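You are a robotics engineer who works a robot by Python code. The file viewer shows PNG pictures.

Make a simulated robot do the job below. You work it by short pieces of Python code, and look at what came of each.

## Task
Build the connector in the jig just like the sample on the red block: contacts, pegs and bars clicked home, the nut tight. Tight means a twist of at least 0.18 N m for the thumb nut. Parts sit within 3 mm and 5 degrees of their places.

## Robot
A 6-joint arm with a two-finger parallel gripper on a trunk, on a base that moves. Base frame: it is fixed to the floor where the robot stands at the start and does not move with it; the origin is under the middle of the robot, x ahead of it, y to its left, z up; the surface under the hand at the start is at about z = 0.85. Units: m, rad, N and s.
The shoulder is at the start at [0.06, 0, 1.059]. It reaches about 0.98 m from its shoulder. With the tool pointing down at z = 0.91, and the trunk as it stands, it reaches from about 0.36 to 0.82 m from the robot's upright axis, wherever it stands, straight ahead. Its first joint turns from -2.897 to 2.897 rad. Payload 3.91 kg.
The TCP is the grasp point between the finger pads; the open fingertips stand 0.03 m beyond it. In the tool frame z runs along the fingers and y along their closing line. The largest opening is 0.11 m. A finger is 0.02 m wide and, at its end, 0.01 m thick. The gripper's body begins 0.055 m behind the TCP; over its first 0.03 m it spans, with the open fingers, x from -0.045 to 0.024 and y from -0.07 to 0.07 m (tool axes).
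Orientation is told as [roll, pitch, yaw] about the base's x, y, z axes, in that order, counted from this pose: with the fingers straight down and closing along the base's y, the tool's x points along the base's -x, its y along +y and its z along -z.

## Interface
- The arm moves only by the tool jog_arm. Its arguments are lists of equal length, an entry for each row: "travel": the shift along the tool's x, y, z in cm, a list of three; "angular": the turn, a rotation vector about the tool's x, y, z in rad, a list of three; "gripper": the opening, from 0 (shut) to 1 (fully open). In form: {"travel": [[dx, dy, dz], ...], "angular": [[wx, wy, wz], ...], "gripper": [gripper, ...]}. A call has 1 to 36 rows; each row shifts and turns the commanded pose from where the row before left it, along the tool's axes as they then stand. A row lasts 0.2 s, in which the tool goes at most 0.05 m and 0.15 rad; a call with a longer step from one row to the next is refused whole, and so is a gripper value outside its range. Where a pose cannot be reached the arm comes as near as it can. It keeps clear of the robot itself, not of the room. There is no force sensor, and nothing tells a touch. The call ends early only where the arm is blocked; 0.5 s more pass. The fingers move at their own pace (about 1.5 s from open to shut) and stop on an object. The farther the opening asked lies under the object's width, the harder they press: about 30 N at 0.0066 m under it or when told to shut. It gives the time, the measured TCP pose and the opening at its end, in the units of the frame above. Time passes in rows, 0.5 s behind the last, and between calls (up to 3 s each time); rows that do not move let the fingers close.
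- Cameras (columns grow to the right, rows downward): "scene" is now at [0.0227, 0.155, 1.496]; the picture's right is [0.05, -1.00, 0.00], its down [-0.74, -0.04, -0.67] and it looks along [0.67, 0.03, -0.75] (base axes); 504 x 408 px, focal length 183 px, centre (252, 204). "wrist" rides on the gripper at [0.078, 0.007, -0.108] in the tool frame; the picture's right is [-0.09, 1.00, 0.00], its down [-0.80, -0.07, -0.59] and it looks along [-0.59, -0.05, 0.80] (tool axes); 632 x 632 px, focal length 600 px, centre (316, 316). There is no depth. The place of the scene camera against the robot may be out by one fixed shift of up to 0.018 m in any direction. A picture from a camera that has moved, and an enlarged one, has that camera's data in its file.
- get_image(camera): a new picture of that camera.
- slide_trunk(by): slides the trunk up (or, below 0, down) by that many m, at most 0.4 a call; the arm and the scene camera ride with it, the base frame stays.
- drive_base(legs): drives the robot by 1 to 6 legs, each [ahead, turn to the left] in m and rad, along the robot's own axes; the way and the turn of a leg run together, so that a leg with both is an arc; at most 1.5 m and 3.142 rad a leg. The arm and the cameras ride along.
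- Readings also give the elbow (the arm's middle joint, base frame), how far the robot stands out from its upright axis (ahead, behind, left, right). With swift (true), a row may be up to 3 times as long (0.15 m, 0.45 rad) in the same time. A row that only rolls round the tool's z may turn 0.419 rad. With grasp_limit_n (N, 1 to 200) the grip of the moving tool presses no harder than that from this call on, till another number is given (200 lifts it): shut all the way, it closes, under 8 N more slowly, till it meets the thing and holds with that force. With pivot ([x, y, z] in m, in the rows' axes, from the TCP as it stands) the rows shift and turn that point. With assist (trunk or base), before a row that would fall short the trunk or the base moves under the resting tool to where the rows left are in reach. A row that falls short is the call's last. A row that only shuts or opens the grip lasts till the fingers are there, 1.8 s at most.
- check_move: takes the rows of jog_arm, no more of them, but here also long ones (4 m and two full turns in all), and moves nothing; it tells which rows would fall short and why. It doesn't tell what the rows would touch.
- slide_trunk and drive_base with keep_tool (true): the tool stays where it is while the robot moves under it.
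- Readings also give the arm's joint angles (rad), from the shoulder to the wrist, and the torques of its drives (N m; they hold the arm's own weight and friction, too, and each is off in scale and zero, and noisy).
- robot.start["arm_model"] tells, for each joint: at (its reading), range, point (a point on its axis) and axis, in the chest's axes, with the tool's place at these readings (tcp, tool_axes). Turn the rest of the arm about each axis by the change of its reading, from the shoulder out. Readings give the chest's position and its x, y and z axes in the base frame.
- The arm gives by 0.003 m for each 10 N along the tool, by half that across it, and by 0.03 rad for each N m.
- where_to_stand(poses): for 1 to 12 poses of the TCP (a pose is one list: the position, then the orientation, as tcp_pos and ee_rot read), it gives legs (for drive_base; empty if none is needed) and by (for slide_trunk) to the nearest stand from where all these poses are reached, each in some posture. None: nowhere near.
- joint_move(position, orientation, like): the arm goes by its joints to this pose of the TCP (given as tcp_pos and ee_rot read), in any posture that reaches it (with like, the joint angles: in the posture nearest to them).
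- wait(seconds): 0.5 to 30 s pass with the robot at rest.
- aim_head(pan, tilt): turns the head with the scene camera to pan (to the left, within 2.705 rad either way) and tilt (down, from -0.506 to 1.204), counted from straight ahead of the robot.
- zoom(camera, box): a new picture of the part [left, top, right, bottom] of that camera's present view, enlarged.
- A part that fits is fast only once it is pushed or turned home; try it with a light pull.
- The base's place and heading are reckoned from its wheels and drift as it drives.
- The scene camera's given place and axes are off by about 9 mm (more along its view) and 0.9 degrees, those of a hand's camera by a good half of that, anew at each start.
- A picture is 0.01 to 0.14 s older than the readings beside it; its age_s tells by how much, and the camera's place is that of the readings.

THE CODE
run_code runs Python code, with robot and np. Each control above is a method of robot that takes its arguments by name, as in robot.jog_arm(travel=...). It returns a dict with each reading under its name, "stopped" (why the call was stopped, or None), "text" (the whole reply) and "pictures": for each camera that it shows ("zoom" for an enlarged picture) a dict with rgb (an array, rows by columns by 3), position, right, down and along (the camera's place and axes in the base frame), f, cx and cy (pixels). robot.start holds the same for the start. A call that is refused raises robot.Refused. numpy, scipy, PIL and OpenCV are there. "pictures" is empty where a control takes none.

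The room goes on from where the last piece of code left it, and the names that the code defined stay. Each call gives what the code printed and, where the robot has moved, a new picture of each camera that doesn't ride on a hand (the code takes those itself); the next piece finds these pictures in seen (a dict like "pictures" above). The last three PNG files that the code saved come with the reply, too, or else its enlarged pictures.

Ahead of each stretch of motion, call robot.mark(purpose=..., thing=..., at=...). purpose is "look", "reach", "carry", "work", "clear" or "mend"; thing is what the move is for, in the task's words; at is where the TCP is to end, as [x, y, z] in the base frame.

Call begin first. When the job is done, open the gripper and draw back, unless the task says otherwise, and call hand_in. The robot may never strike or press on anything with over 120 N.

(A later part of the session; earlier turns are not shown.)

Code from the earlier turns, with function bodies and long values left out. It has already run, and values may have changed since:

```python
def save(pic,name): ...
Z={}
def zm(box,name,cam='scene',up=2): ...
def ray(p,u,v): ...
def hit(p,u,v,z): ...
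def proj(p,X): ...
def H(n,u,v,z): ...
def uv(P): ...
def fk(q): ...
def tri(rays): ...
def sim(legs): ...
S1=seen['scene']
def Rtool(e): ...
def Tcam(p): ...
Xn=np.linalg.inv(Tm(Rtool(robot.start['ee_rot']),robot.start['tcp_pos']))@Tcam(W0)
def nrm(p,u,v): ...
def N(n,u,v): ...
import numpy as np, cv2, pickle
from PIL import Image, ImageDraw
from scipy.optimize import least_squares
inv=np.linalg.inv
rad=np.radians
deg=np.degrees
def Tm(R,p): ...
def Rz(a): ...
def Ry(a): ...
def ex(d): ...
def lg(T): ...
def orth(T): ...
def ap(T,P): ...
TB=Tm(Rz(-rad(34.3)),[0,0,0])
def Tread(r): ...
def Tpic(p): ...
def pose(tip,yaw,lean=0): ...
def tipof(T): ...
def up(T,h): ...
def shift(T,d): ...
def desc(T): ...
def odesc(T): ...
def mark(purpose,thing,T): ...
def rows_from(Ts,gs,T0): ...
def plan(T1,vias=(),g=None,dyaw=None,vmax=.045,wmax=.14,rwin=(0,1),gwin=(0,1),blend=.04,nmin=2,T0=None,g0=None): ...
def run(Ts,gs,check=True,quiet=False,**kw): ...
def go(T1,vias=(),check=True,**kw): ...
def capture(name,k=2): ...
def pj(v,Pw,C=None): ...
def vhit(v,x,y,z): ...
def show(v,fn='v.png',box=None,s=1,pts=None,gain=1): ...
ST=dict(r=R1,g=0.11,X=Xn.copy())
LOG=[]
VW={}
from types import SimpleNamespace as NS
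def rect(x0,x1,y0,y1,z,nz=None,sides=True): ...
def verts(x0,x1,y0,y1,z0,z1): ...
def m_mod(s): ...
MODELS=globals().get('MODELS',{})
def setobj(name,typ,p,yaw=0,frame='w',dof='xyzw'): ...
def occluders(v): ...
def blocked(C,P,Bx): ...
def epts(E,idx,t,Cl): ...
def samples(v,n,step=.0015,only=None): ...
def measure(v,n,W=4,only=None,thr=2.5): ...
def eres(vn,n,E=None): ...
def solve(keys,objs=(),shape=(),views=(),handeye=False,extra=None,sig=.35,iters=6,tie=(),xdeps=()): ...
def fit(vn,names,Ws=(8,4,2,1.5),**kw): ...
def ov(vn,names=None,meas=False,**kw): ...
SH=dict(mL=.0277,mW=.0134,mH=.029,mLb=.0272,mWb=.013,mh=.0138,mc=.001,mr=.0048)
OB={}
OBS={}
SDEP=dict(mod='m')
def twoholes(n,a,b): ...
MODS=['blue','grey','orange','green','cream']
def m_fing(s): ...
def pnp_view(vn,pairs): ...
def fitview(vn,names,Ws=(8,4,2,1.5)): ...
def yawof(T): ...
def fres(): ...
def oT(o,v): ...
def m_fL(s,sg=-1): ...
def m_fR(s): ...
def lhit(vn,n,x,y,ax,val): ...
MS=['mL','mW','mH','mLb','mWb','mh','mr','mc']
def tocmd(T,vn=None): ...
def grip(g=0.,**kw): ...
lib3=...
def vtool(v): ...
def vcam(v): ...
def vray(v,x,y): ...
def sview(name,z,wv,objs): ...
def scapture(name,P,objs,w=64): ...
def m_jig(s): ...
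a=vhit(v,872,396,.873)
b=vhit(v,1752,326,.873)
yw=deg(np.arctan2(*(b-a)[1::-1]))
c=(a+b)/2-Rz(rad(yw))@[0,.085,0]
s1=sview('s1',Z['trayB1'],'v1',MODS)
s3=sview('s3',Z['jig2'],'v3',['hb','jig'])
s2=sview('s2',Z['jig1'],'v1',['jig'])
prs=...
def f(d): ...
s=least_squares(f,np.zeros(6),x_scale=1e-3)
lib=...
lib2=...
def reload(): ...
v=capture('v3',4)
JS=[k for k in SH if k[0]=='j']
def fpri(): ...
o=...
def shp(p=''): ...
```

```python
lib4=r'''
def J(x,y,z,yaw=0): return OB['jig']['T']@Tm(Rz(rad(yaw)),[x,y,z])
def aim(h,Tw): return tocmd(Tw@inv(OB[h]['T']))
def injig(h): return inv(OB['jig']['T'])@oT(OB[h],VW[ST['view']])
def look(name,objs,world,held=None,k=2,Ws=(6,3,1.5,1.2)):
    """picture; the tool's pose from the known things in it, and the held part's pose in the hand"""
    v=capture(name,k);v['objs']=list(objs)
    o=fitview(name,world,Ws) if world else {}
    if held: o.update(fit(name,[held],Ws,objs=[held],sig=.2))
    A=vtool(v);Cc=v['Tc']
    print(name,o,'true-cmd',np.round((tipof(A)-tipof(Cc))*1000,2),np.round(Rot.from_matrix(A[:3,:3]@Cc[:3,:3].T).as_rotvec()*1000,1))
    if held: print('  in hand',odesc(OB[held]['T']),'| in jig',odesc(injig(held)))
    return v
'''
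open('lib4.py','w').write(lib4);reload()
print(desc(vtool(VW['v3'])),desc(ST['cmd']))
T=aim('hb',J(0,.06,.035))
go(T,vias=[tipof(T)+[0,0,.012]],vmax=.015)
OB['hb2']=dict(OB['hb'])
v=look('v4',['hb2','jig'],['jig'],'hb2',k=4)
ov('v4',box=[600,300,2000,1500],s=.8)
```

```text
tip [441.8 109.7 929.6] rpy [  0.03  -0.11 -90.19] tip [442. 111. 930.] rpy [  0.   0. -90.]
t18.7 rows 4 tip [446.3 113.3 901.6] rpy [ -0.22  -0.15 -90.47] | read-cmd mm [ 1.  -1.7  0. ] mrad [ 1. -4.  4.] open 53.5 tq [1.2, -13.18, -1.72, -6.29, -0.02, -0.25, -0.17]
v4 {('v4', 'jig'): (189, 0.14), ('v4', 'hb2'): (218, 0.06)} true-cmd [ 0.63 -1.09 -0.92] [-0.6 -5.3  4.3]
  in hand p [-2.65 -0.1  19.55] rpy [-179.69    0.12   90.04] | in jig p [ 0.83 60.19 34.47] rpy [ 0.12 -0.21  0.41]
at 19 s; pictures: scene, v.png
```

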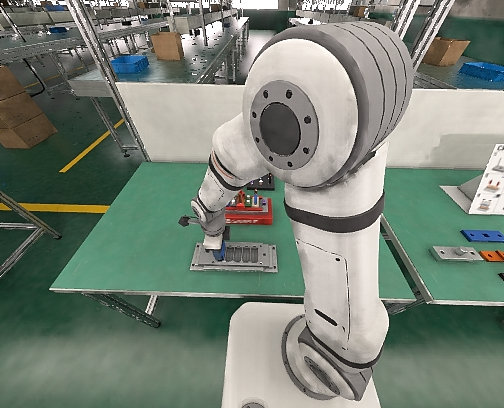

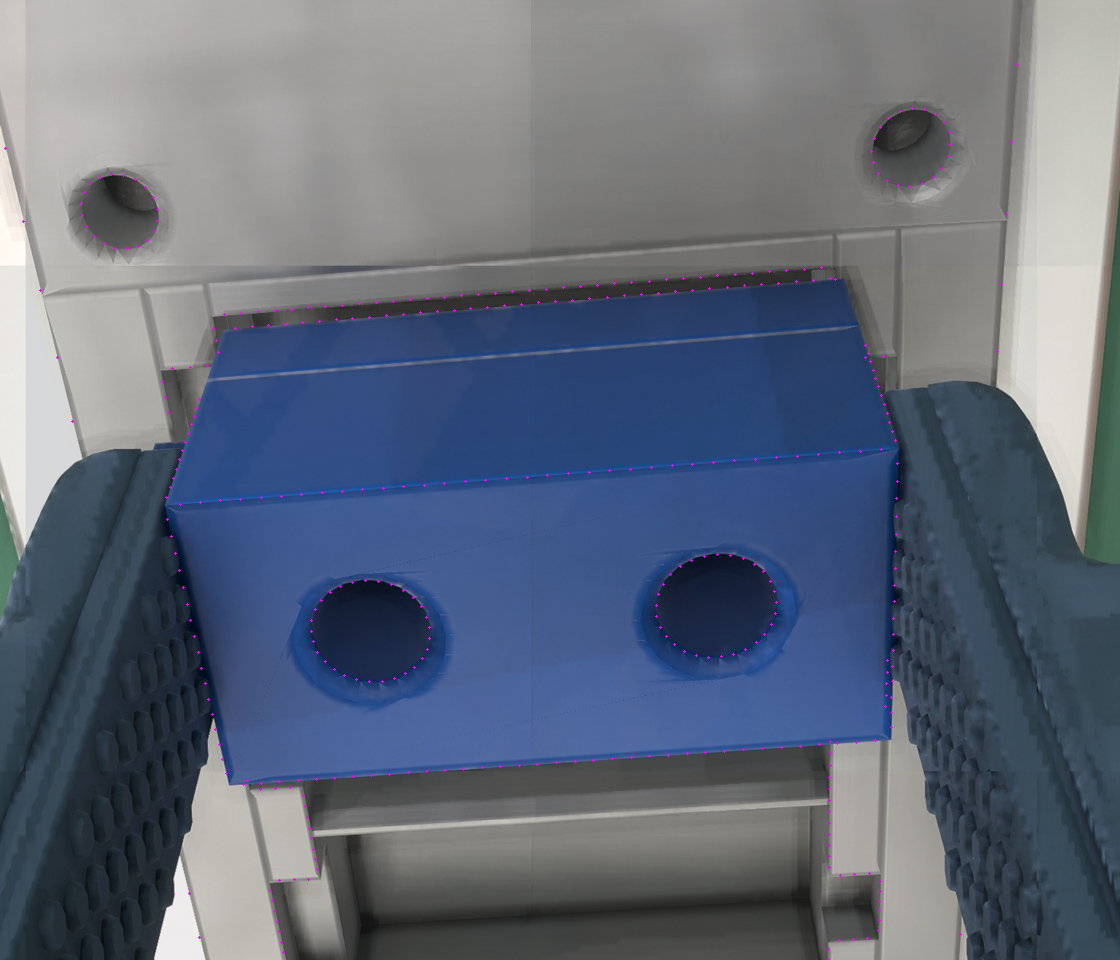

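```python
v=look('v4b',['hb2','jig'],['jig'],'hb2',k=4)
print(desc(VW['v4']['Tp']),desc(v['Tp']))
print(robot.get_image(camera='wrist')['text'])
# joint-space view of the commanded poses
CH=TB@Tm(Rz(0.5748),[.1826,-.0684,1.0594])
def ik(T,q0):
    idx=[0,1,3,4,5,6]
    def f(x):
        q=np.zeros(7);q[idx]=x;d=lg(inv(T)@CH@fk(q)[0]);return d*np.array([1,1,1,.3,.3,.3])
    s=least_squares(f,np.array(q0)[idx]);q=np.zeros(7);q[idx]=s.x;return q
for t,Cc,M,o,q,tq in LOG: 
    qc=ik(Cc,q);print(t,qc,np.round((q-qc)*1000,1),tq)
for n in ['v2','v3','v4','v4b']:
    v_=VW[n];print(n,np.round((ik(vtool(v_),v_['q'])-ik(v_['Tc'],v_['q']))*1000,1))
Image.new('RGB',(8,8)).save('n.png')
```

```text
v4b {('v4b', 'jig'): (190, 0.14), ('v4b', 'hb2'): (218, 0.06)} true-cmd [ 0.63 -1.09 -0.91] [-0.6 -5.3  4.3]
  in hand p [-2.65 -0.09 19.55] rpy [-179.69    0.1    90.05] | in jig p [ 0.84 60.19 34.47] rpy [ 0.12 -0.18  0.4 ]
tip [447.3 113.2 900.6] rpy [  0.12  -0.21 -90.15] tip [447.3 113.2 900.6] rpy [  0.12  -0.21 -90.15]
taken
10.8 [ 0.5009  0.4438  0.      1.9827 -0.      0.715  -0.6957] [ 0.1  3.2  0.  -3.7 -2.   1.   0.7] [  1.13 -15.95  -1.73  -7.33   0.05  -0.21  -0.12]
12.5 [ 0.5014  0.4819  0.      2.019  -0.0002  0.6436 -0.6967] [-0.4 -1.9  0.  -0.  -1.8 -1.6  0.7] [  1.06 -15.96  -1.77  -7.28  -0.03  -0.14  -0.14]
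13.5 [ 0.5014  0.4819  0.      2.019  -0.0002  0.6436 -0.6967] [-0.4  0.1  0.  -1.  -1.8 -1.6  0.7] [  0.85 -15.44  -1.63  -7.05  -0.01  -0.22  -0.12]
17.6 [-0.8133  0.2398  0.      2.2614  0.0002  0.6402  2.3601] [ 1.3 -0.8  0.   2.6 -3.2 -1.2  6.9] [  0.55 -11.8   -1.7   -7.48  -0.07  -0.13  -0.14]
18.7 [-0.809   0.3117  0.      2.2643  0.0018  0.5701  2.3626] [ 1.   0.3  0.   2.7 -4.8 -8.1 -1.6] [  1.2  -13.18  -1.72  -6.29  -0.02  -0.25  -0.17]
v2 [ 1.3  0.8  0.  -1.1  1.4 -2.1 -2.6]
v3 [ 0.9 -0.7  0.   2.8 -3.  -1.   4.9]
v4 [ 0.6  0.1  0.   3.8 -7.9 -7.2  1.8]
v4b [ 0.6  0.1  0.   3.8 -7.8 -7.2  1.8]
at 19 s; pictures: n.png
```

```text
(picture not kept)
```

```python
lib4+=r'''
def aimp(h,Pl,Pw):
    """shift only: bring the held part's local point Pl to the bench point Pw"""
    v=VW[ST['view']];return shift(v['Tc'],np.asarray(Pw)-ap(oT(OB[h],v),np.asarray(Pl,float)))
def Jp(x,y,z): return ap(OB['jig']['T'],np.array([x,y,z],float))
def pinjig(h,Pl): return np.round(ap(injig(h),np.asarray(Pl,float))*1000,2)
def line(Ts_n,g=None,**kw):
    """straight legs [(pose, rows), ...] in one call"""
    A=ST['cmd'];Ts=[]
    for B,n in Ts_n:
        for i in range(1,n+1):
            R=A[:3,:3]@Rot.from_rotvec(Rot.from_matrix(A[:3,:3].T@B[:3,:3]).as_rotvec()*i/n).as_matrix()
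            p=tipof(A)+(tipof(B)-tipof(A))*i/n;Ts.append(Tm(R,p-.03*R[:,2]))
        A=B
    return run(Ts,[ST['g'] if g is None else g]*len(Ts),**kw)
def qerr(vn=None):
    v_=VW[vn or ST['view']];qc=ik(v_['Tc'],v_['q']);print('  qcmd',qc,'err',np.round((ik(vtool(v_),v_['q'])-qc)*1000,1))
'''
open('lib4.py','w').write(lib4);reload()
BOT=(0,0,-.032)
print(pinjig('hb2',BOT))
line([(aimp('hb2',BOT,Jp(0,.06,.0008)),2)])
OB['hb3']=dict(OB['hb2'])
v=look('v5',['hb3','jig'],['jig'],'hb3',k=4);print(pinjig('hb3',BOT));qerr()
show(v,box=[600,500,2000,1100],s=.8)
```

```text
[ 0.94 60.26  2.47]
t19.6 rows 2 tip [445.4 113.  899.9] rpy [ -0.22  -0.15 -90.47] | read-cmd mm [0.2 0.2 0.5] mrad [ 3. -4. -2.] open 53.5 tq [0.73, -12.83, -1.69, -6.26, -0.09, -0.24, -0.07]
v5 {('v5', 'jig'): (185, 0.09), ('v5', 'hb3'): (218, 0.16)} true-cmd [ 0.37 -1.97 -0.1 ] [-0.4  0.3 -0.9]
  in hand p [-2.56 -0.08 19.5 ] rpy [-179.91    0.12   89.99] | in jig p [-0.29 59.13 33.67] rpy [-0.09  0.12  0.17]
[-0.36 59.08  1.67]
  qcmd [-0.8103  0.314   0.      2.2678  0.0019  0.5643  2.3638] err [ 4.2 -1.5  0.   3.  -0.1 -0.9 -3.3]
at 20 s; pictures: scene, v.png
```

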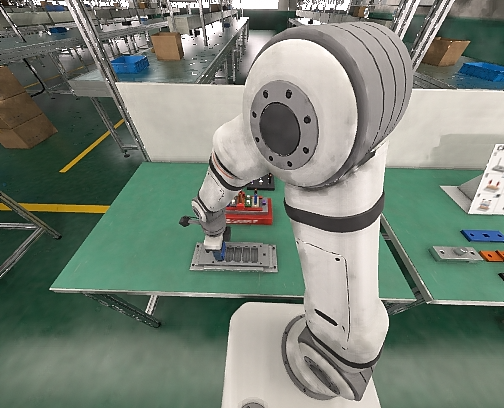

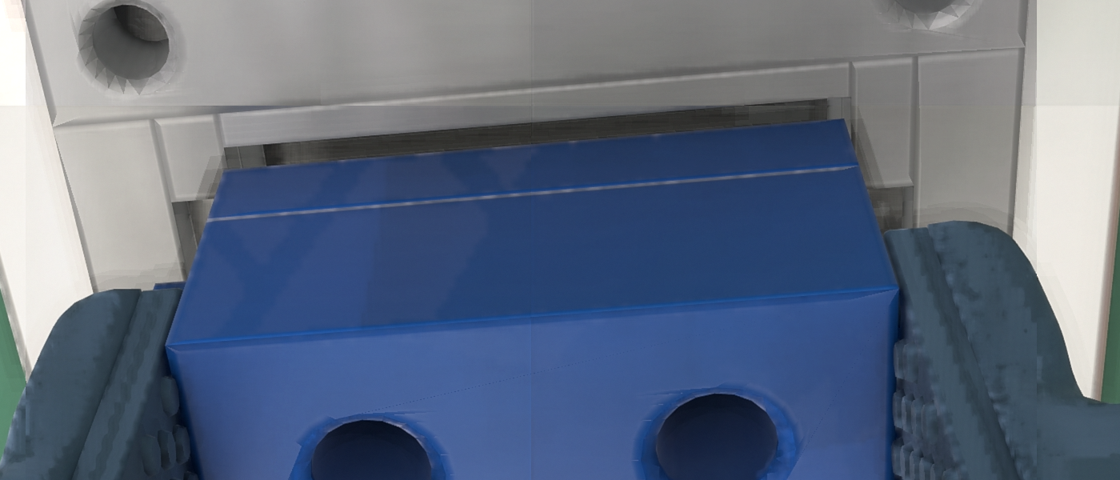

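```python
line([(aimp('hb3',BOT,Jp(-.0001,.0597,-.004)),3)])
OB['hb4']=dict(OB['hb3'])
v=look('v6',['hb4','jig'],['jig'],'hb4',k=2);print(pinjig('hb4',BOT));qerr()
show(v,box=[300,100,1000,700],s=1)
```

```text
t20.4 rows 3 tip [445.7 113.7 894.2] rpy [ -0.22  -0.15 -90.47] | read-cmd mm [ 1.5  0.6 -0.7] mrad [-4.  3. -2.] open 53.5 tq [0.4, -13.04, -1.75, -8.02, 0.04, -0.7, -0.2]
v6 {('v6', 'jig'): (177, 0.11), ('v6', 'hb4'): (218, 0.15)} true-cmd [ 0.93 -1.21 -0.17] [-4.2  2.  -2.1]
  in hand p [-2.91 -0.04 19.47] rpy [-177.77   -0.24   90.28] | in jig p [ 0.58 60.21 27.97] rpy [ 1.83  0.57 -0.2 ]
[ 0.26 61.23 -4.01]
  qcmd [-0.8109  0.3278  0.      2.269   0.0019  0.5492  2.3644] err [ 3.   1.8  0.  -2.4 -3.   4.9  1.7]
at 20 s; pictures: scene, v.png
```

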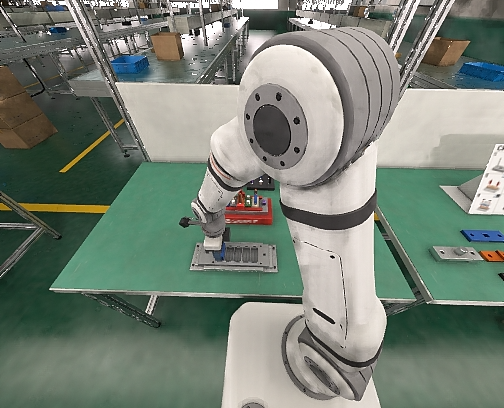

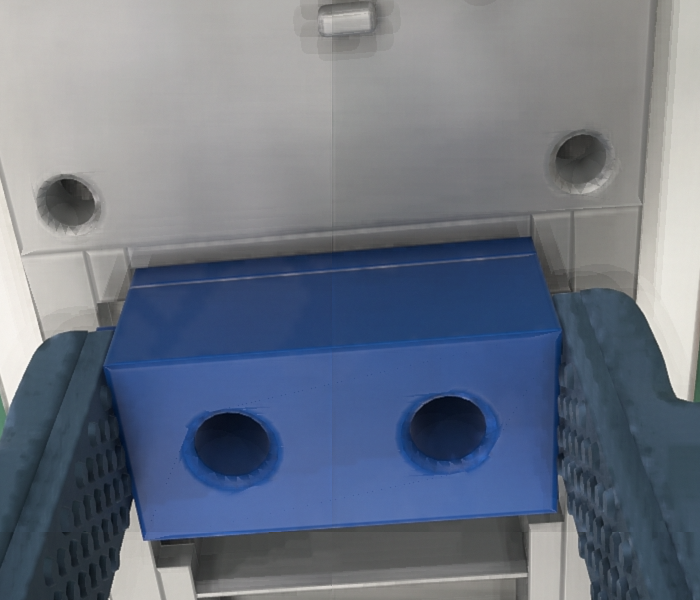

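```python
lib3=lib3.replace("    return E,[]\n","    return E,[((-s.jex,s.jpy-.0002,-.016),(s.jex,s.jy1,.0003)),((-s.jex,s.jy0,-.016),(s.jex,-s.jpy+.0002,.0003)),((s.jtx,-s.jpy,-.016),(s.jex,s.jpy,.0003)),((-s.jex,-s.jpy,-.016),(-s.jtx,s.jpy,.0003))]+[((-s.jpx,y*s.jp-.0015,-.016),(s.jpx,y*s.jp+.0015,-.0005)) for y in(-1.5,-.5,.5,1.5)]\n")
open('lib3.py','w').write(lib3);reload();MODELS['jig']=m_jig
OB['hb4']['T']=OB['hb3']['T'].copy();print(fit('v6',['hb4'],(3,1.5,1.2),objs=['hb4']),odesc(injig('hb4')),pinjig('hb4',BOT))
line([(up(shift(ST['cmd'],[-.0003,0,0]),-.0135),4)])
OB['hb5']=dict(OB['hb3'])
v=look('v7',['hb5','jig'],['jig'],'hb5',k=2);print(pinjig('hb5',BOT));qerr()
ov('v7',box=[300,100,1000,700],s=1)
```

```text
{('v6', 'hb4'): (183, 0.13)} p [ 0.52 60.58 27.91] rpy [-0.95  0.13  0.13] [ 0.45 60.05 -4.09]
t21.4 rows 4 tip [445.4 113.7 880.7] rpy [ -0.22  -0.15 -90.47] | read-cmd mm [ 1.2 -0.5  1.5] mrad [ 5. -2. -3.] open 53.5 tq [1.02, -10.73, -1.78, -5.16, 0.04, -0.23, -0.19]
v7 {('v7', 'jig'): (157, 0.1), ('v7', 'hb5'): (180, 0.13)} true-cmd [ 1.12 -1.3   1.47] [-0.3 -1.6 -1.2]
  in hand p [-2.57 -0.1  19.58] rpy [179.53   0.1   90.02] | in jig p [ 0.38 60.41 15.99] rpy [-0.64  0.03  0.11]
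[  0.36  60.06 -16.01]
  qcmd [-0.8115  0.3586  0.      2.2762  0.002   0.5113  2.3648] err [ 3.6 -4.   0.   0.4 -2.8  2.7  0. ]
at 21 s; pictures: scene, v.png
```

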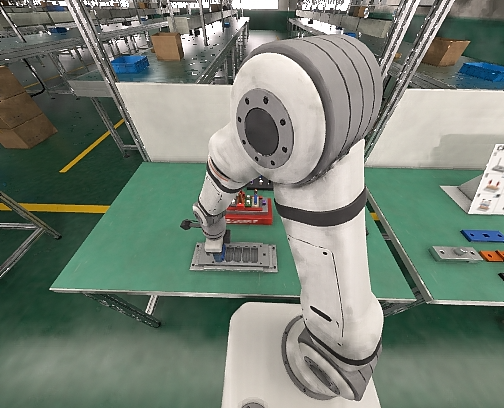

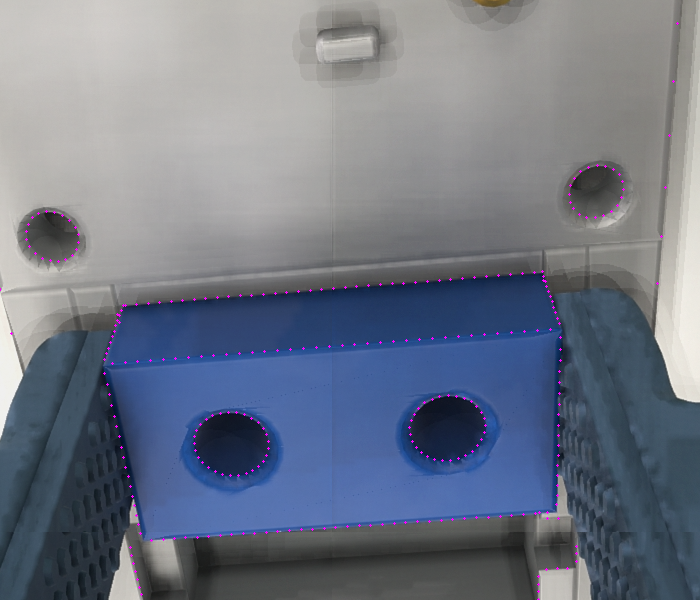

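```python
lib4+=r'''
def release_go(g1,T1,vias,g=None,**kw):
    """open the fingers, then flow on to T1 in the same call"""
    Ts,gs=plan(T1,vias,g=g1 if g is None else g,g0=g1,**kw)
    return run([ST['cmd'].copy()]+Ts,[g1]+gs)
def place_obj(n,h):
    T=oT(OB[h],VW[ST['view']]);setobj(n,OB[h]['type'],T[:3,3],yawof(T))
'''
open('lib4.py','w').write(lib4);reload()
place_obj('jblue','hb5')
T=OB['cream']['T'];Hv=pose(T[:3,3]+[0,0,.012],yawof(T)-90)
mark('reach','cream module',up(Hv,-.023))
p=tipof(ST['cmd'])
release_go(.068,Hv,[p+[0,0,.055],[.50,-.12,.95],tipof(Hv)+[0,0,.03]],rwin=(.08,.9))
v=look('v8',['cream','grey','orange','green'],['cream']);qerr()
ov('v8',s=.8)
```

```text
t25.5 rows 17 tip [ 572.6 -298.1  911. ] rpy [ 0.    0.   -3.66] | read-cmd mm [ 0.4  1.1 -1.9] mrad [-3. -1. -3.] open 68.4 tq [0.3, -14.22, -1.72, -6.61, -0.08, -0.22, -0.08]
v8 {('v8', 'cream'): (222, 0.1)} true-cmd [-0.18 -0.56 -1.08] [-2.4 -0.7 -1. ]
  qcmd [ 0.3063  0.353   0.      2.155   0.      0.6335 -0.2664] err [ 0.2  1.6  0.   1.6 -3.5 -4.6  3.6]
at 25 s; pictures: scene, v.png
```

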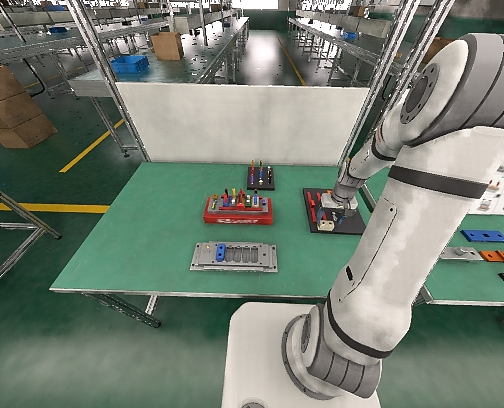

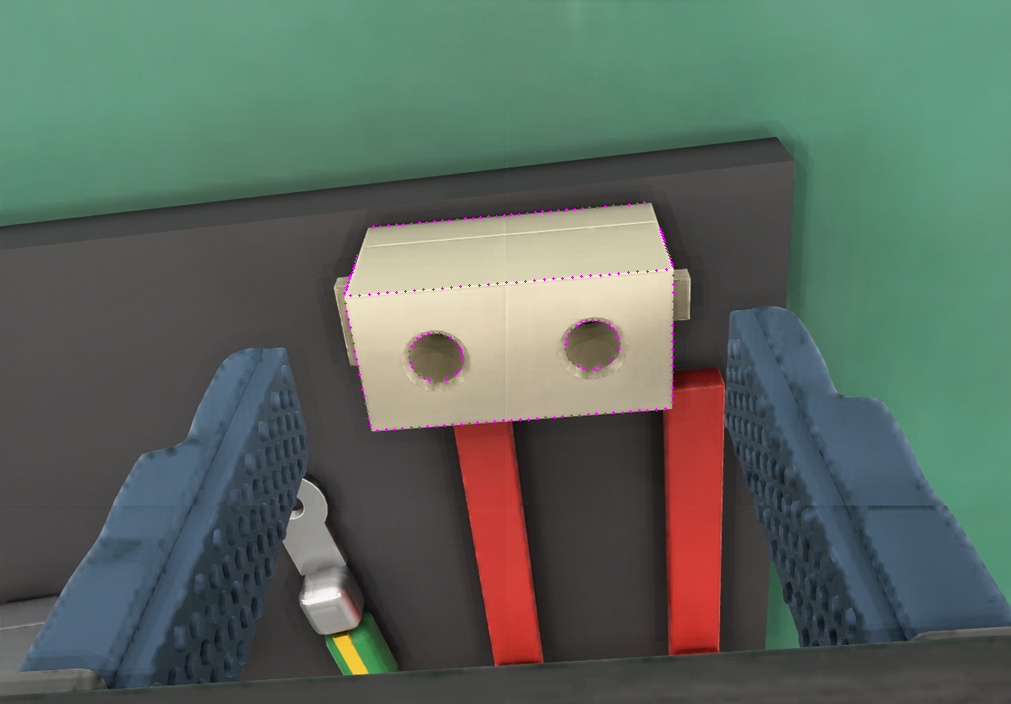

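```python
lib4+=r'''
def carry(T1,vias,tail=(.004,2),**kw):
    """flowing path whose last few mm are slow"""
    Ts,gs=plan(up(T1,tail[0]),vias,**kw)
    for i in range(tail[1]): Ts.append(up(T1,tail[0]*(1-(i+1)/tail[1])**1.5));gs.append(gs[-1])
    return run(Ts,gs)
def hold(h,typ,T,dof='xyzrpw'): OB[h]=dict(type=typ,T=T.copy(),frame='t',dof=dof)
def again(h):
    n=h.rstrip('0123456789');i=1
    while n+str(i) in OB: i+=1
    OB[n+str(i)]=dict(OB[h]);OB[n+str(i)]['T']=OB[h]['T'].copy();return n+str(i)
def nv():
    ST['nv']=ST.get('nv',8)+1;return 'v%d'%ST['nv']
'''
open('lib4.py','w').write(lib4);reload()
T=OB['cream']['T'];G=pose(T[:3,3]-[0,0,.011],yawof(T)-90)
go(G,vmax=.015)
r=grip();assert .05<r['opening']<.056
hold('hc0','mod',inv(G)@T)
Hv=J(0,-.06,.036)@inv(OB['hc0']['T']);print(desc(Hv))
mark('carry','cream module',up(Hv,-.02))
carry(Hv,[tipof(G)+[0,0,.06],[.50,-.12,.95],tipof(Hv)+[0,0,.04]],rwin=(.08,.88))
h='hc0';v=look(nv(),[h,'jig','jblue'],['jig'],h,k=2);print(pinjig(h,BOT));qerr()
ov(v['name'],s=1)
```

```text
t26.2 rows 2 tip [ 572.6 -298.1  888. ] rpy [ 0.    0.   -3.66] | read-cmd mm [-1.  -0.3 -1. ] mrad [-3. -1. -3.] open 68.4 tq [1.07, -14.46, -1.68, -6.46, -0.02, -0.19, -0.13]
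t27.4 rows 1 tip [ 572.6 -298.1  888. ] rpy [ 0.    0.   -3.66] | read-cmd mm [ 0.2 -0.1  0.4] mrad [-3. -1. -3.] open 53.3 tq [0.64, -13.87, -1.75, -6.4, -0.06, -0.16, -0.08]
tip [444.6 -10.6 901.6] rpy [  0.     0.   -90.67]
t31.3 rows 17 tip [444.6 -10.6 901.6] rpy [  0.     0.   -90.67] | read-cmd mm [0.6 0.9 1.3] mrad [-4.  3. -2.] open 53.3 tq [0.62, -9.49, -1.6, -6.14, -0.05, -0.27, -0.07]
v9 {('v9', 'jig'): (144, 0.18), ('v9', 'hc0'): (220, 0.09)} true-cmd [ 0.48 -0.01  0.83] [-14.5   1.6  -0.2]
  in hand p [-1.22 -0.09 19.65] rpy [-179.62    0.16   89.93] | in jig p [  0.4  -61.07  36.2 ] rpy [-0.45 -0.08  0.06]
[  0.45 -61.32   4.2 ]
  qcmd [-0.5283  0.1735  0.      2.4865  0.0002  0.4816  2.0868] err [ -8.2   2.2   0.   -7.2 -24.9  13.7  30.3]
at 31 s; pictures: scene, v.png
```

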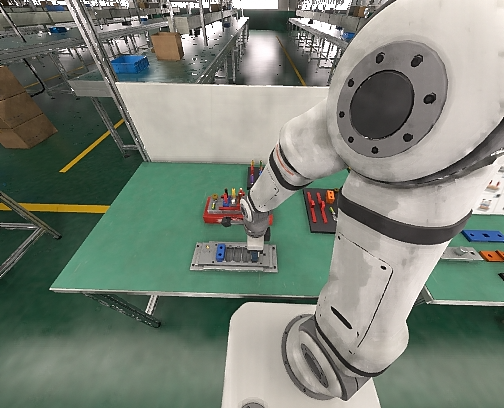

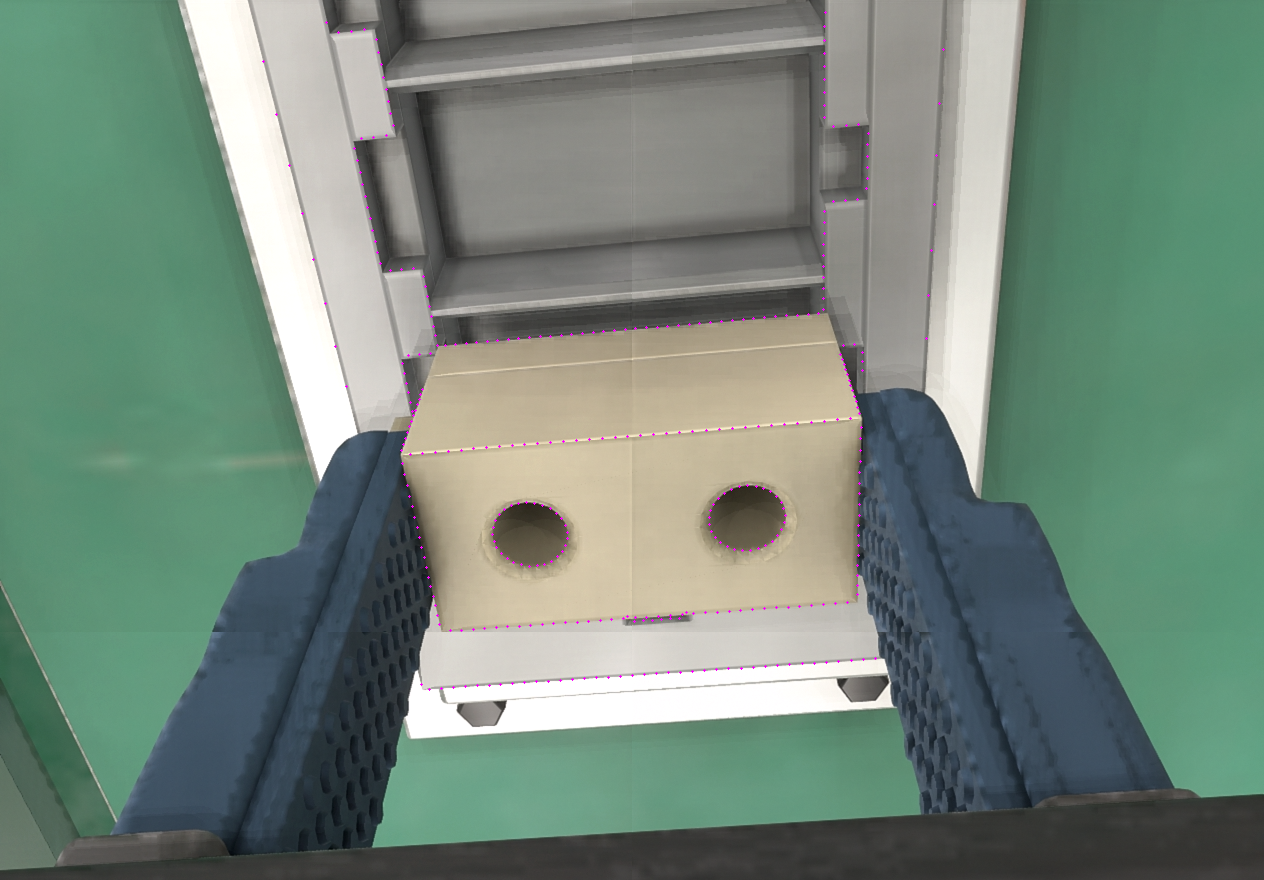

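```python
def avgT(A,B,w=.5): 
    return A@ex(lg(inv(A)@B)*w)
lib=open('lib1.py').read().replace("v['T0']=v['Tp'].copy()","v['T0']=avgT(v['Tp'],v['Tr'])");open('lib1.py','w').write(lib)
lib3=lib3.replace("np.array([.005]*3+[.005]*3);o=fit","np.array([.003]*3+[.0008]*3);o=fit");open('lib3.py','w').write(lib3)
lib4+=r'''
def avgT(A,B,w=.5): return A@ex(lg(inv(A)@B)*w)
'''
open('lib4.py','w').write(lib4);reload()
for n,v_ in VW.items():
    if 'Tp' in v_:
        A=vtool(v_);v_['T0']=avgT(v_['Tp'],v_['Tr']);v_['d']=lg(inv(v_['T0'])@A)
        print(n,np.round(lg(inv(v_['Tp'])@v_['Tr'])*1000,1),np.round(v_['d']*1000,1))
VSIG=np.array([.0005]*3+[.0008]*3)
s=scapture('s9',Jp(0,-.045,.01),[h,'jig','jblue'],w=72)
for n in s['objs']: measure(s,n,2.5)
for k in [k for k in OBS if k[0]=='v4b']: OBS.pop(k)
HELD=['hb','hb2','hb3','hb4','hb5','hc0']
def allviews(): return sorted({k[0] for k in OBS})+['SC']
for it in range(2):
    o=solve(list(OBS),objs=MODS+['jig','jblue']+HELD,shape=MS+JS+['fx','fo'],views=allviews(),handeye=True,tie=[MODS],extra=fpri,iters=2,sig=.2)
    for n in s['objs']: measure(s,n,1.5)
    measure(VW['v9'],'jig',1.5)
print(o);shp();print(ST['X'][:3,3],lg(inv(Xn)@ST['X']))
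for n in allviews(): print(n,np.round(VW[n]['d']*1000,2))
for n in MODS+['jig','jblue']+HELD: print(n,odesc(OB[n]['T']))
print(odesc(injig(h)),pinjig(h,BOT))
ov('s9',s=2)
```

```text
v1 [ 0.7 -0.1  1.   0.2  0.4  1.3] [-0.5  0.2 -0.4  0.2  0.9 -0.8]
v2 [-1.3  1.1  0.5 -0.8  1.1 -0.9] [ 0.7 -0.7 -0.9 -1.5 -0.9  1.7]
v3 [ 1.8  0.2  0.3 -0.7  0.3  1.5] [-0.8 -0.2  0.4  1.1  0.2 -1.7]
v4 [-1.6  0.2 -1.   2.2  1.6  1.3] [-0.2 -0.4  0.4 -0.4 -0.4  0.7]
v4b [-1.6  0.2 -1.   2.2  1.6  1.3] [-0.2 -0.4  0.4 -0.4 -0.4  0.7]
v5 [ 1.1  0.3 -0.3 -4.   1.5  0.2] [-1.6  0.4  0.5  2.1 -2.3 -0.7]
v6 [ 1.1  1.3 -0.2  2.6 -1.3 -0.8] [-1.1  0.1 -0.7  0.1 -0.5 -0. ]
v7 [-0.1  0.4  0.5  0.6  4.3  0.8] [-0.9  0.1  0.2  0.5 -2.8 -1.1]
v8 [-0.3  0.5 -0.3  1.9  1.6  0.5] [ 0.3 -1.4 -1.   0.3  1.  -1.6]
v9 [ 0.1  0.7 -1.7  1.6  0.9  0.9] [ -0.5   0.3  -0.4  -0.8 -10.   -1.4]
{('v1', 'blue'): (246, 0.05), ('v1', 'grey'): (242, 0.07), ('v1', 'orange'): (205, 0.05), ('v1', 'green'): (205, 0.05), ('v1', 'cream'): (122, 0.04), ('v2', 'blue'): (224, 0.07), ('v2', 'grey'): (213, 0.1), ('v2', 'cream'): (71, 0.13), ('v1', 'fL'): (38, 0.04), ('v1', 'fR'): (38, 0.06), ('v3', 'hb'): (219, 0.07), ('v3', 'jig'): (229, 0.1), ('s2', 'jig'): (581, 0.18), ('s3', 'hb'): (85, 0.14), ('s3', 'jig'): (480, 0.19), ('s1', 'blue'): (251, 0.15), ('s1', 'grey'): (251, 0.19), ('s1', 'orange'): (251, 0.17), ('s1', 'green'): (233, 0.19), ('s1', 'cream'): (251, 0.16), ('v4', 'jig'): (189, 0.11), ('v4', 'hb2'): (218, 0.06), ('v5', 'jig'): (185, 0.08), ('v5', 'hb3'): (218, 0.13), ('v6', 'jig'): (177, 0.08), ('v6', 'hb4'): (183, 0.12), ('v7', 'jig'): (157, 0.09), ('v7', 'hb5'): (180, 0.12), ('v8', 'cream'): (222, 0.07), ('v9', 'jig'): (143, 0.11), ('v9', 'hc0'): (220, 0.09), ('s9', 'hc0'): (1, 0.35), ('s9', 'jig'): (330, 0.27), ('s9',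 'jblue'): (195, 0.15)}
{'mL': 27.0, 'mW': 13.03, 'mH': 31.76, 'mLb': 27.07, 'mWb': 13.07, 'mh': 13.49, 'mc': 1.12, 'mr': 4.67, 'fo': 0.39, 'fx': 9.57, 'jhx': 33.8, 'jhy': 82.93, 'jhc': 0.94, 'jhr': 3.26, 'jpx': 27.43, 'jpy': 73.37, 'jp': 29.97, 'jtn': 4.69, 'jtw': 8.71, 'jtx': 33.01, 'jex': 41.99, 'jy0': -112.74, 'jy1': 134.59, 'jkr': 4.88, 'jky': -96.35}
[ 0.0756  0.0068 -0.1069] [ 0.      0.001   0.0028  0.004  -0.0054 -0.0015]
s1 [-0.    0.04  0.04 -0.08 -0.02 -0.08]
s2 [-0.02 -0.07  0.01  0.12  0.    0.07]
s3 [ 0.   -0.04 -0.03  0.07 -0.01  0.04]
s9 [ 0.02  0.08 -0.02 -0.1   0.04 -0.02]
v1 [-0.44  0.71  0.19 -0.35  0.32 -0.65]
v2 [ 0.28 -0.09 -0.24 -0.76 -0.01  1.3 ]
v3 [ 0.28 -0.32  0.29  0.31  0.27 -1.02]
v4 [ 0.85 -0.41  0.37  0.02  0.15  0.8 ]
v5 [-0.62  0.27  0.29  0.16 -0.28 -0.28]
v6 [-0.09  0.13 -0.71  0.01  0.04  0.31]
v7 [ 0.12  0.04  0.1   0.17 -0.16 -0.34]
v8 [ 0.13 -0.58 -0.31  0.18  0.06 -0.16]
v9 [-0.55  0.27 -0.02  0.03 -0.28  0.05]
SC [-5.93 11.13  6.17 11.28 17.13  2.4 ]
blue p [ 581.19 -396.15  898.3 ] rpy [ 0.    0.   99.81]
grey p [ 651.18 -411.98  898.3 ] rpy [  0.     0.   -87.58]
orange p [ 736.   -359.01  898.31] rpy [  0.     0.   170.75]
green p [ 712.05 -422.35  898.3 ] rpy [  0.     0.   168.69]
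cream p [ 573.11 -297.36  898.3 ] rpy [ 0.    0.   86.28]
jig p [445.3   50.33 876.85] rpy [ 0.    0.   -0.68]
jblue p [448.14 111.23 889.83] rpy [ 0.    0.   -0.61]
hb p [-2.85 -0.11 19.53] rpy [-179.76    0.25   89.97]
hb2 p [-2.87 -0.1  19.58] rpy [-179.72    0.13   90.02]
hb3 p [-2.79 -0.09 19.52] rpy [-179.93    0.15   89.98]
hb4 p [-2.75 -0.1  19.53] rpy [179.46   0.24  89.92]
hb5 p [-2.79 -0.11 19.6 ] rpy [179.53   0.14  89.99]
hc0 p [-1.44 -0.1  19.68] rpy [-179.65    0.18   89.9 ]
p [  0.35 -62.12  35.54] rpy [ 0.08 -0.06  0.01] [  0.38 -62.07   3.54]
at 31 s; pictures: v.png
```

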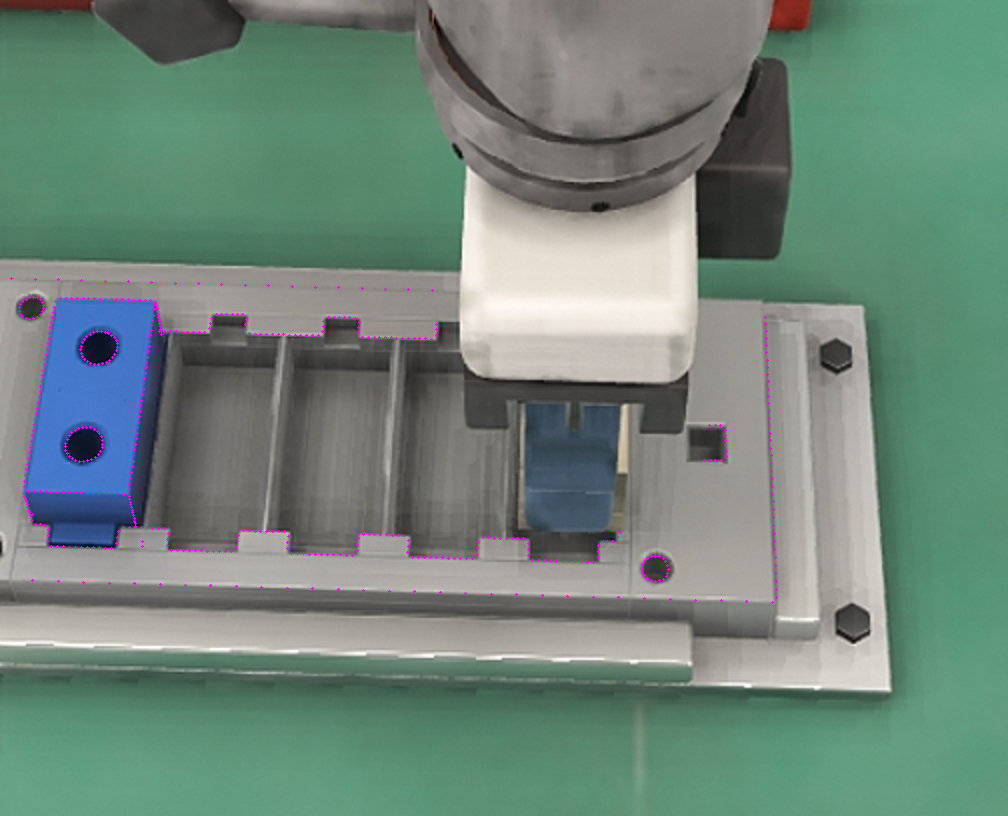

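```python
OB['jblue']['T']=J(.0002,.0601,.016);OBS.pop(('s9','jblue'))
A=aimp(h,BOT,Jp(0,-.0598,.0015))
line([(A,2),(up(A,-.0045),3)])
h=again(h);v=look(nv(),[h,'jig','jblue'],['jig'],h,k=2);print(pinjig(h,BOT));qerr()
ov(v['name'],box=[300,150,1000,750],s=1)
```

```text
t32.7 rows 5 tip [444.2  -8.3 895.1] rpy [  0.     0.   -90.67] | read-cmd mm [-0.2  1.1 -0.8] mrad [-4.  3. -2.] open 53.3 tq [0.93, -10.34, -1.62, -5.91, -0.02, -0.12, -0.18]
v10 {('v10', 'jig'): (141, 0.51), ('v10', 'hc1'): (183, 0.09)} true-cmd [0.18 0.45 0.27] [-5.2  2.6 -1.6]
  in hand p [-1.43 -0.1  19.65] rpy [-179.51    0.2    89.89] | in jig p [ -0.27 -59.56  28.87] rpy [ 0.19 -0.05  0.02]
[ -0.24 -59.46  -3.13]
  qcmd [-0.5353  0.1932  0.      2.4885  0.0002  0.4598  2.0938] err [-3.4  1.9  0.  -4.4 -7.1  7.3 11.4]
at 33 s; pictures: scene, v.png
```

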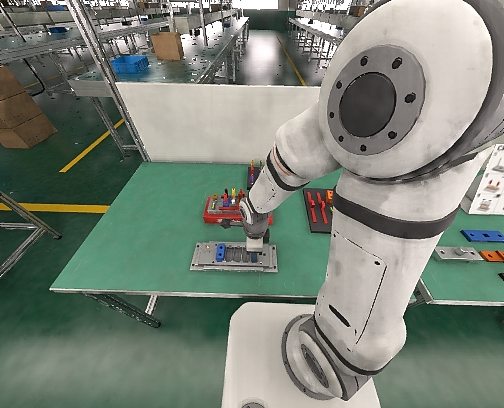

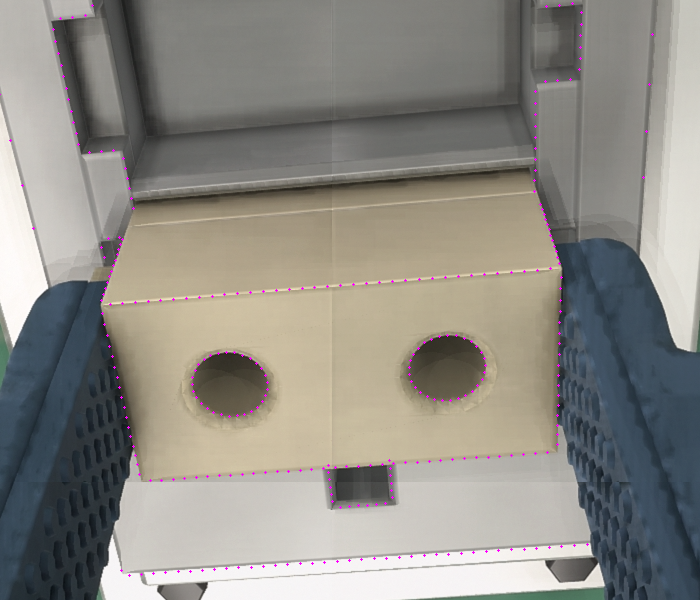

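```python
lib4=lib4.replace("k=2,Ws=(6,3,1.5,1.2)):","k=2,Ws=(4,2.5,1.5,1.2)):").replace("o.update(fit(name,[held],Ws,","o.update(fit(name,[held],(6,)+tuple(Ws[1:]),")
open('lib4.py','w').write(lib4);reload()
v['d'][:]=0;print(fitview('v10',['jig'],(3,2,1.5,1.2)),pinjig(h,BOT))
line([(up(ST['cmd'],-.0148),4)])
h=again(h);v=look(nv(),[h,'jig','jblue'],['jig'],h,k=2);print(pinjig(h,BOT))
ov(v['name'],box=[300,150,1000,750],s=1)
```

```text
{('v10', 'jig'): (141, 0.5)} [ -0.24 -59.45  -3.15]
t33.8 rows 4 tip [444.2  -8.3 880.3] rpy [  0.     0.   -90.67] | read-cmd mm [ 0.  -0.   1.9] mrad [-4.  3. -2.] open 53.3 tq [1.35, -8.24, -1.77, -4.15, 0.06, -0.14, -0.17]
v11 {('v11', 'jig'): (150, 0.13), ('v11', 'hc2'): (183, 0.1)} true-cmd [ 0.4  -1.08  2.17] [-3.8  1.8 -1.9]
  in hand p [-1.43 -0.1  19.66] rpy [-179.51    0.15   89.92] | in jig p [ -0.04 -61.1   15.96] rpy [ 0.27 -0.05 -0.01]
[ -0.01 -60.96 -16.04]
at 34 s; pictures: scene, v.png
```

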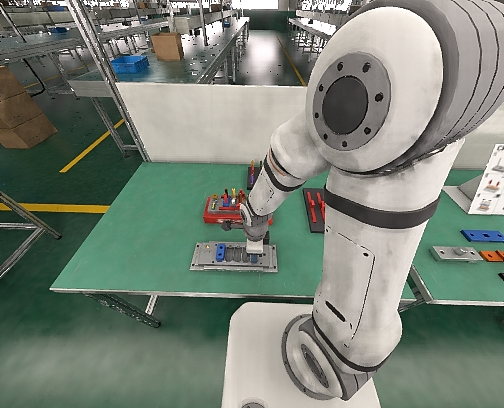

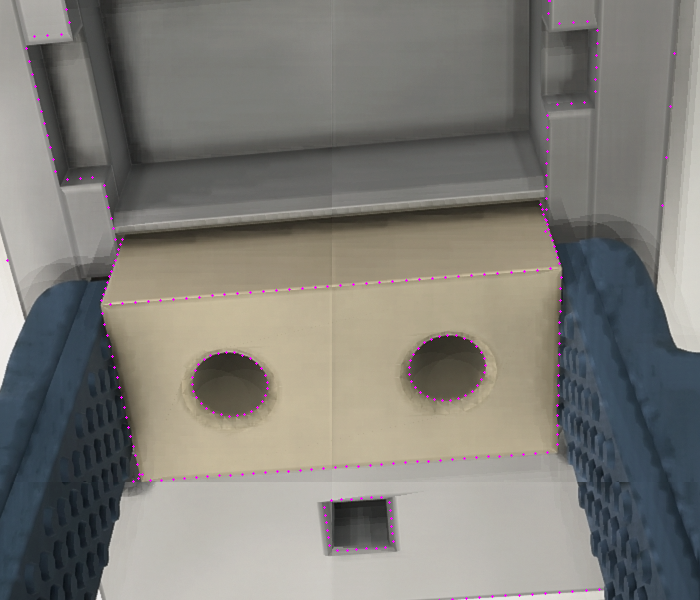

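```python
lib2=open('lib2.py').read().replace("        if only is not None and i not in only: continue","        if (only is not None and i not in only) or i in SKIP.get(o['type'],()): continue")
open('lib2.py','w').write(lib2);reload()
E,_=m_jig(NS(**SH));print(len(E),E[-8:])
SKIP=dict(jig={len(E)-8,len(E)-6,len(E)-4,len(E)-3,len(E)-2,len(E)-1})
for vn in('v9','v10','v11'):
    VW[vn]['d'][:]=0;VW[vn]['d'][0]=.0008
    print(fitview(vn,['jig'],(3,2,1.5,1.2)),VW[vn]['d']*1000,odesc(inv(OB['jig']['T'])@oT(OB[VW[vn]['objs'][0]],VW[vn])))
for vn in('s2','s3','s9'): measure(VW[vn],'jig',1.5)
JS=[k for k in JS if k not in('jy0','jy1','jkr','jky')]
HELD+=['hc1','hc2']
def ba(objs=(),shape=(),tie=()):
    return solve(list(OBS),objs=MODS+['jig']+HELD+list(objs),shape=MS+JS+['fx','fo']+list(shape),views=allviews(),handeye=True,tie=[MODS]+list(tie),extra=fpri,iters=2,sig=.2)
ba();shp('j');print(ST['X'][:3,3],lg(inv(Xn)@ST['X']),odesc(OB['jig']['T']))
for vn in('v7','v9','v10','v11'): print(vn,np.round(VW[vn]['d']*1000,2),odesc(inv(OB['jig']['T'])@oT(OB[VW[vn]['objs'][0]],VW[vn])))
setobj('jcream','mod',[0,0,0]);OB['jcream']['T']=J(0,-.06,.016);OB['jblue']['T']=J(.0002,.0601,.016)
lib4+=r'''
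def fetch_mod(name,slot,h,others,g=.068,gp=.066,dy1=None,dy2=None):
    T=OB[name]['T'];G=pose(T[:3,3]-[0,0,.011],yawof(T)+90)
    mark('reach',name+' module',G);p=tipof(ST['cmd'])
    release_go(g,G,[p+[0,0,.055],[.50,-.12,.95],tipof(G)+[0,0,.055]],g=gp,rwin=(.08,.86),dyaw=dy1,blend=.035)
    r=grip();assert .05<r['opening']<.056
    hold(h,'mod',shift(inv(G)@T,[-.001,0,.0005]))
    Hv=J(0,.06-.03*slot,.036)@inv(OB[h]['T'])
    mark('carry',name+' module',up(Hv,-.02))
    carry(Hv,[tipof(G)+[0,0,.065],[.50,-.12,.96],tipof(Hv)+[0,0,.055]],rwin=(.1,.88),dyaw=dy2,blend=.035)
    v=look(nv(),[h,'jig']+others,['jig'],h,k=2);print(pinjig(h,BOT));return v
'''
open('lib4.py','w').write(lib4);reload()
h='hg0';v=fetch_mod('grey',1,h,['jblue','jcream'])
ov(v['name'])
```

```text
56 [('l', (np.float64(-0.041985996906115104), np.float64(-0.11273794454134285), 0), (np.float64(0.041985996906115104), np.float64(-0.11273794454134285), 0), [(0, 0, 1), (0, -1, 0)]), ('l', (np.float64(0.041985996906115104), np.float64(-0.11273794454134285), 0), (np.float64(0.041985996906115104), np.float64(0.13458569019710648), 0), [(0, 0, 1), (1, 0, 0)]), ('l', (np.float64(0.041985996906115104), np.float64(0.13458569019710648), 0), (np.float64(-0.041985996906115104), np.float64(0.13458569019710648), 0), [(0, 0, 1), (0, 1, 0)]), ('l', (np.float64(-0.041985996906115104), np.float64(0.13458569019710648), 0), (np.float64(-0.041985996906115104), np.float64(-0.11273794454134285), 0), [(0, 0, 1), (-1, 0, 0)]), ('l', (np.float64(-0.004884204695187271), np.float64(-0.10123835691144406), 0), (np.float64(0.004884204695187271), np.float64(-0.10123835691144406), 0), [(0, 0, 1), (0, -1, 0)]), ('l', (np.float64(0.004884204695187271), np.float64(-0.10123835691144406), 0), (np.float64(0.004884204695187271), np.float64(-0.09146994752106952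), 0), [(0, 0, 1), (1, 0, 0)]), ('l', (np.float64(0.004884204695187271), np.float64(-0.09146994752106952), 0), (np.float64(-0.004884204695187271), np.float64(-0.09146994752106952), 0), [(0, 0, 1), (0, 1, 0)]), ('l', (np.float64(-0.004884204695187271), np.float64(-0.09146994752106952), 0), (np.float64(-0.004884204695187271), np.float64(-0.10123835691144406), 0), [(0, 0, 1), (-1, 0, 0)])]
{('v9', 'jig'): (97, 0.09)} [ 0.1197  0.2547  0.0767 -0.0053  0.0026  0.0873] p [  0.34 -61.45  35.45] rpy [ 0.1  -0.06  0.01]
{('v10', 'jig'): (88, 0.09)} [ 0.723   0.1838 -0.7799 -0.0039  0.0134  0.0541] p [ -0.3  -58.79  28.52] rpy [ 0.21 -0.05  0.03]
{('v11', 'jig'): (94, 0.11)} [ 0.4261  0.2719  0.373   0.0122 -0.0372 -0.0621] p [ -0.2  -59.79  15.36] rpy [ 0.27 -0.06 -0.01]
{'jhx': 33.82, 'jhy': 82.96, 'jhc': 0.97, 'jhr': 3.27, 'jpx': 27.44, 'jpy': 73.42, 'jp': 29.99, 'jtn': 4.7, 'jtw': 8.7, 'jtx': 33.03, 'jex': 42.0, 'jy0': -112.74, 'jy1': 134.59, 'jkr': 4.88, 'jky': -96.35}
[ 0.0759  0.0069 -0.1069] [ 0.      0.0008  0.0026  0.0042 -0.0057 -0.0014] p [445.23  50.39 876.7 ] rpy [ 0.   0.  -0.7]
v7 [-0.06 -0.01  0.14  0.17 -0.2  -0.31] p [ 0.36 60.37 15.95] rpy [-0.49 -0.05  0.12]
v9 [-0.13  0.16  0.11 -0.04 -0.02  0.15] p [  0.35 -61.46  35.51] rpy [ 0.09 -0.06  0.  ]
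v10 [ 0.45  0.08 -0.67 -0.01  0.11  0.11] p [ -0.3  -58.83  28.51] rpy [ 0.2  -0.05  0.03]
v11 [ 0.18  0.17  0.46 -0.   -0.09 -0.03] p [ -0.21 -59.81  15.37] rpy [ 0.25 -0.05 -0.01]
t38.1 rows 18 tip [ 650.9 -412.1  887.3] rpy [0.   0.   2.41] | read-cmd mm [-0.5  1.6  1.9] mrad [-2. -2.  0.] open 67.0 tq [1.62, -17.85, -1.77, -8.22, -0.09, -0.26, -0.13]
t39.3 rows 1 tip [ 650.9 -412.1  887.3] rpy [0.   0.   2.41] | read-cmd mm [-0.9  1.   2.6] mrad [-2. -1.  0.] open 53.5 tq [0.72, -17.8, -1.79, -7.92, -0.01, -0.25, -0.12]
t43.5 rows 19 tip [445.6  79.4 902.2] rpy [ 0.   0.  89.3] | read-cmd mm [ 0.2  0.  -0.3] mrad [ 4. -2.  1.] open 53.5 tq [0.73, -11.29, -1.73, -6.59, 0.0, -0.23, -0.11]
v12 {('v12', 'jig'): (140, 0.11), ('v12', 'hg0'): (224, 0.07)} true-cmd [ 0.47 -0.95 -0.15] [ 3.9 -1.4  0.2]
  in hand p [-0.88 -0.08 21.66] rpy [179.7   -0.18 -90.  ] | in jig p [ 0.56 28.9  33.7 ] rpy [-0.07  0.1   0.01]
[ 0.5  28.86  1.7 ]
at 44 s; pictures: scene, v.png
```

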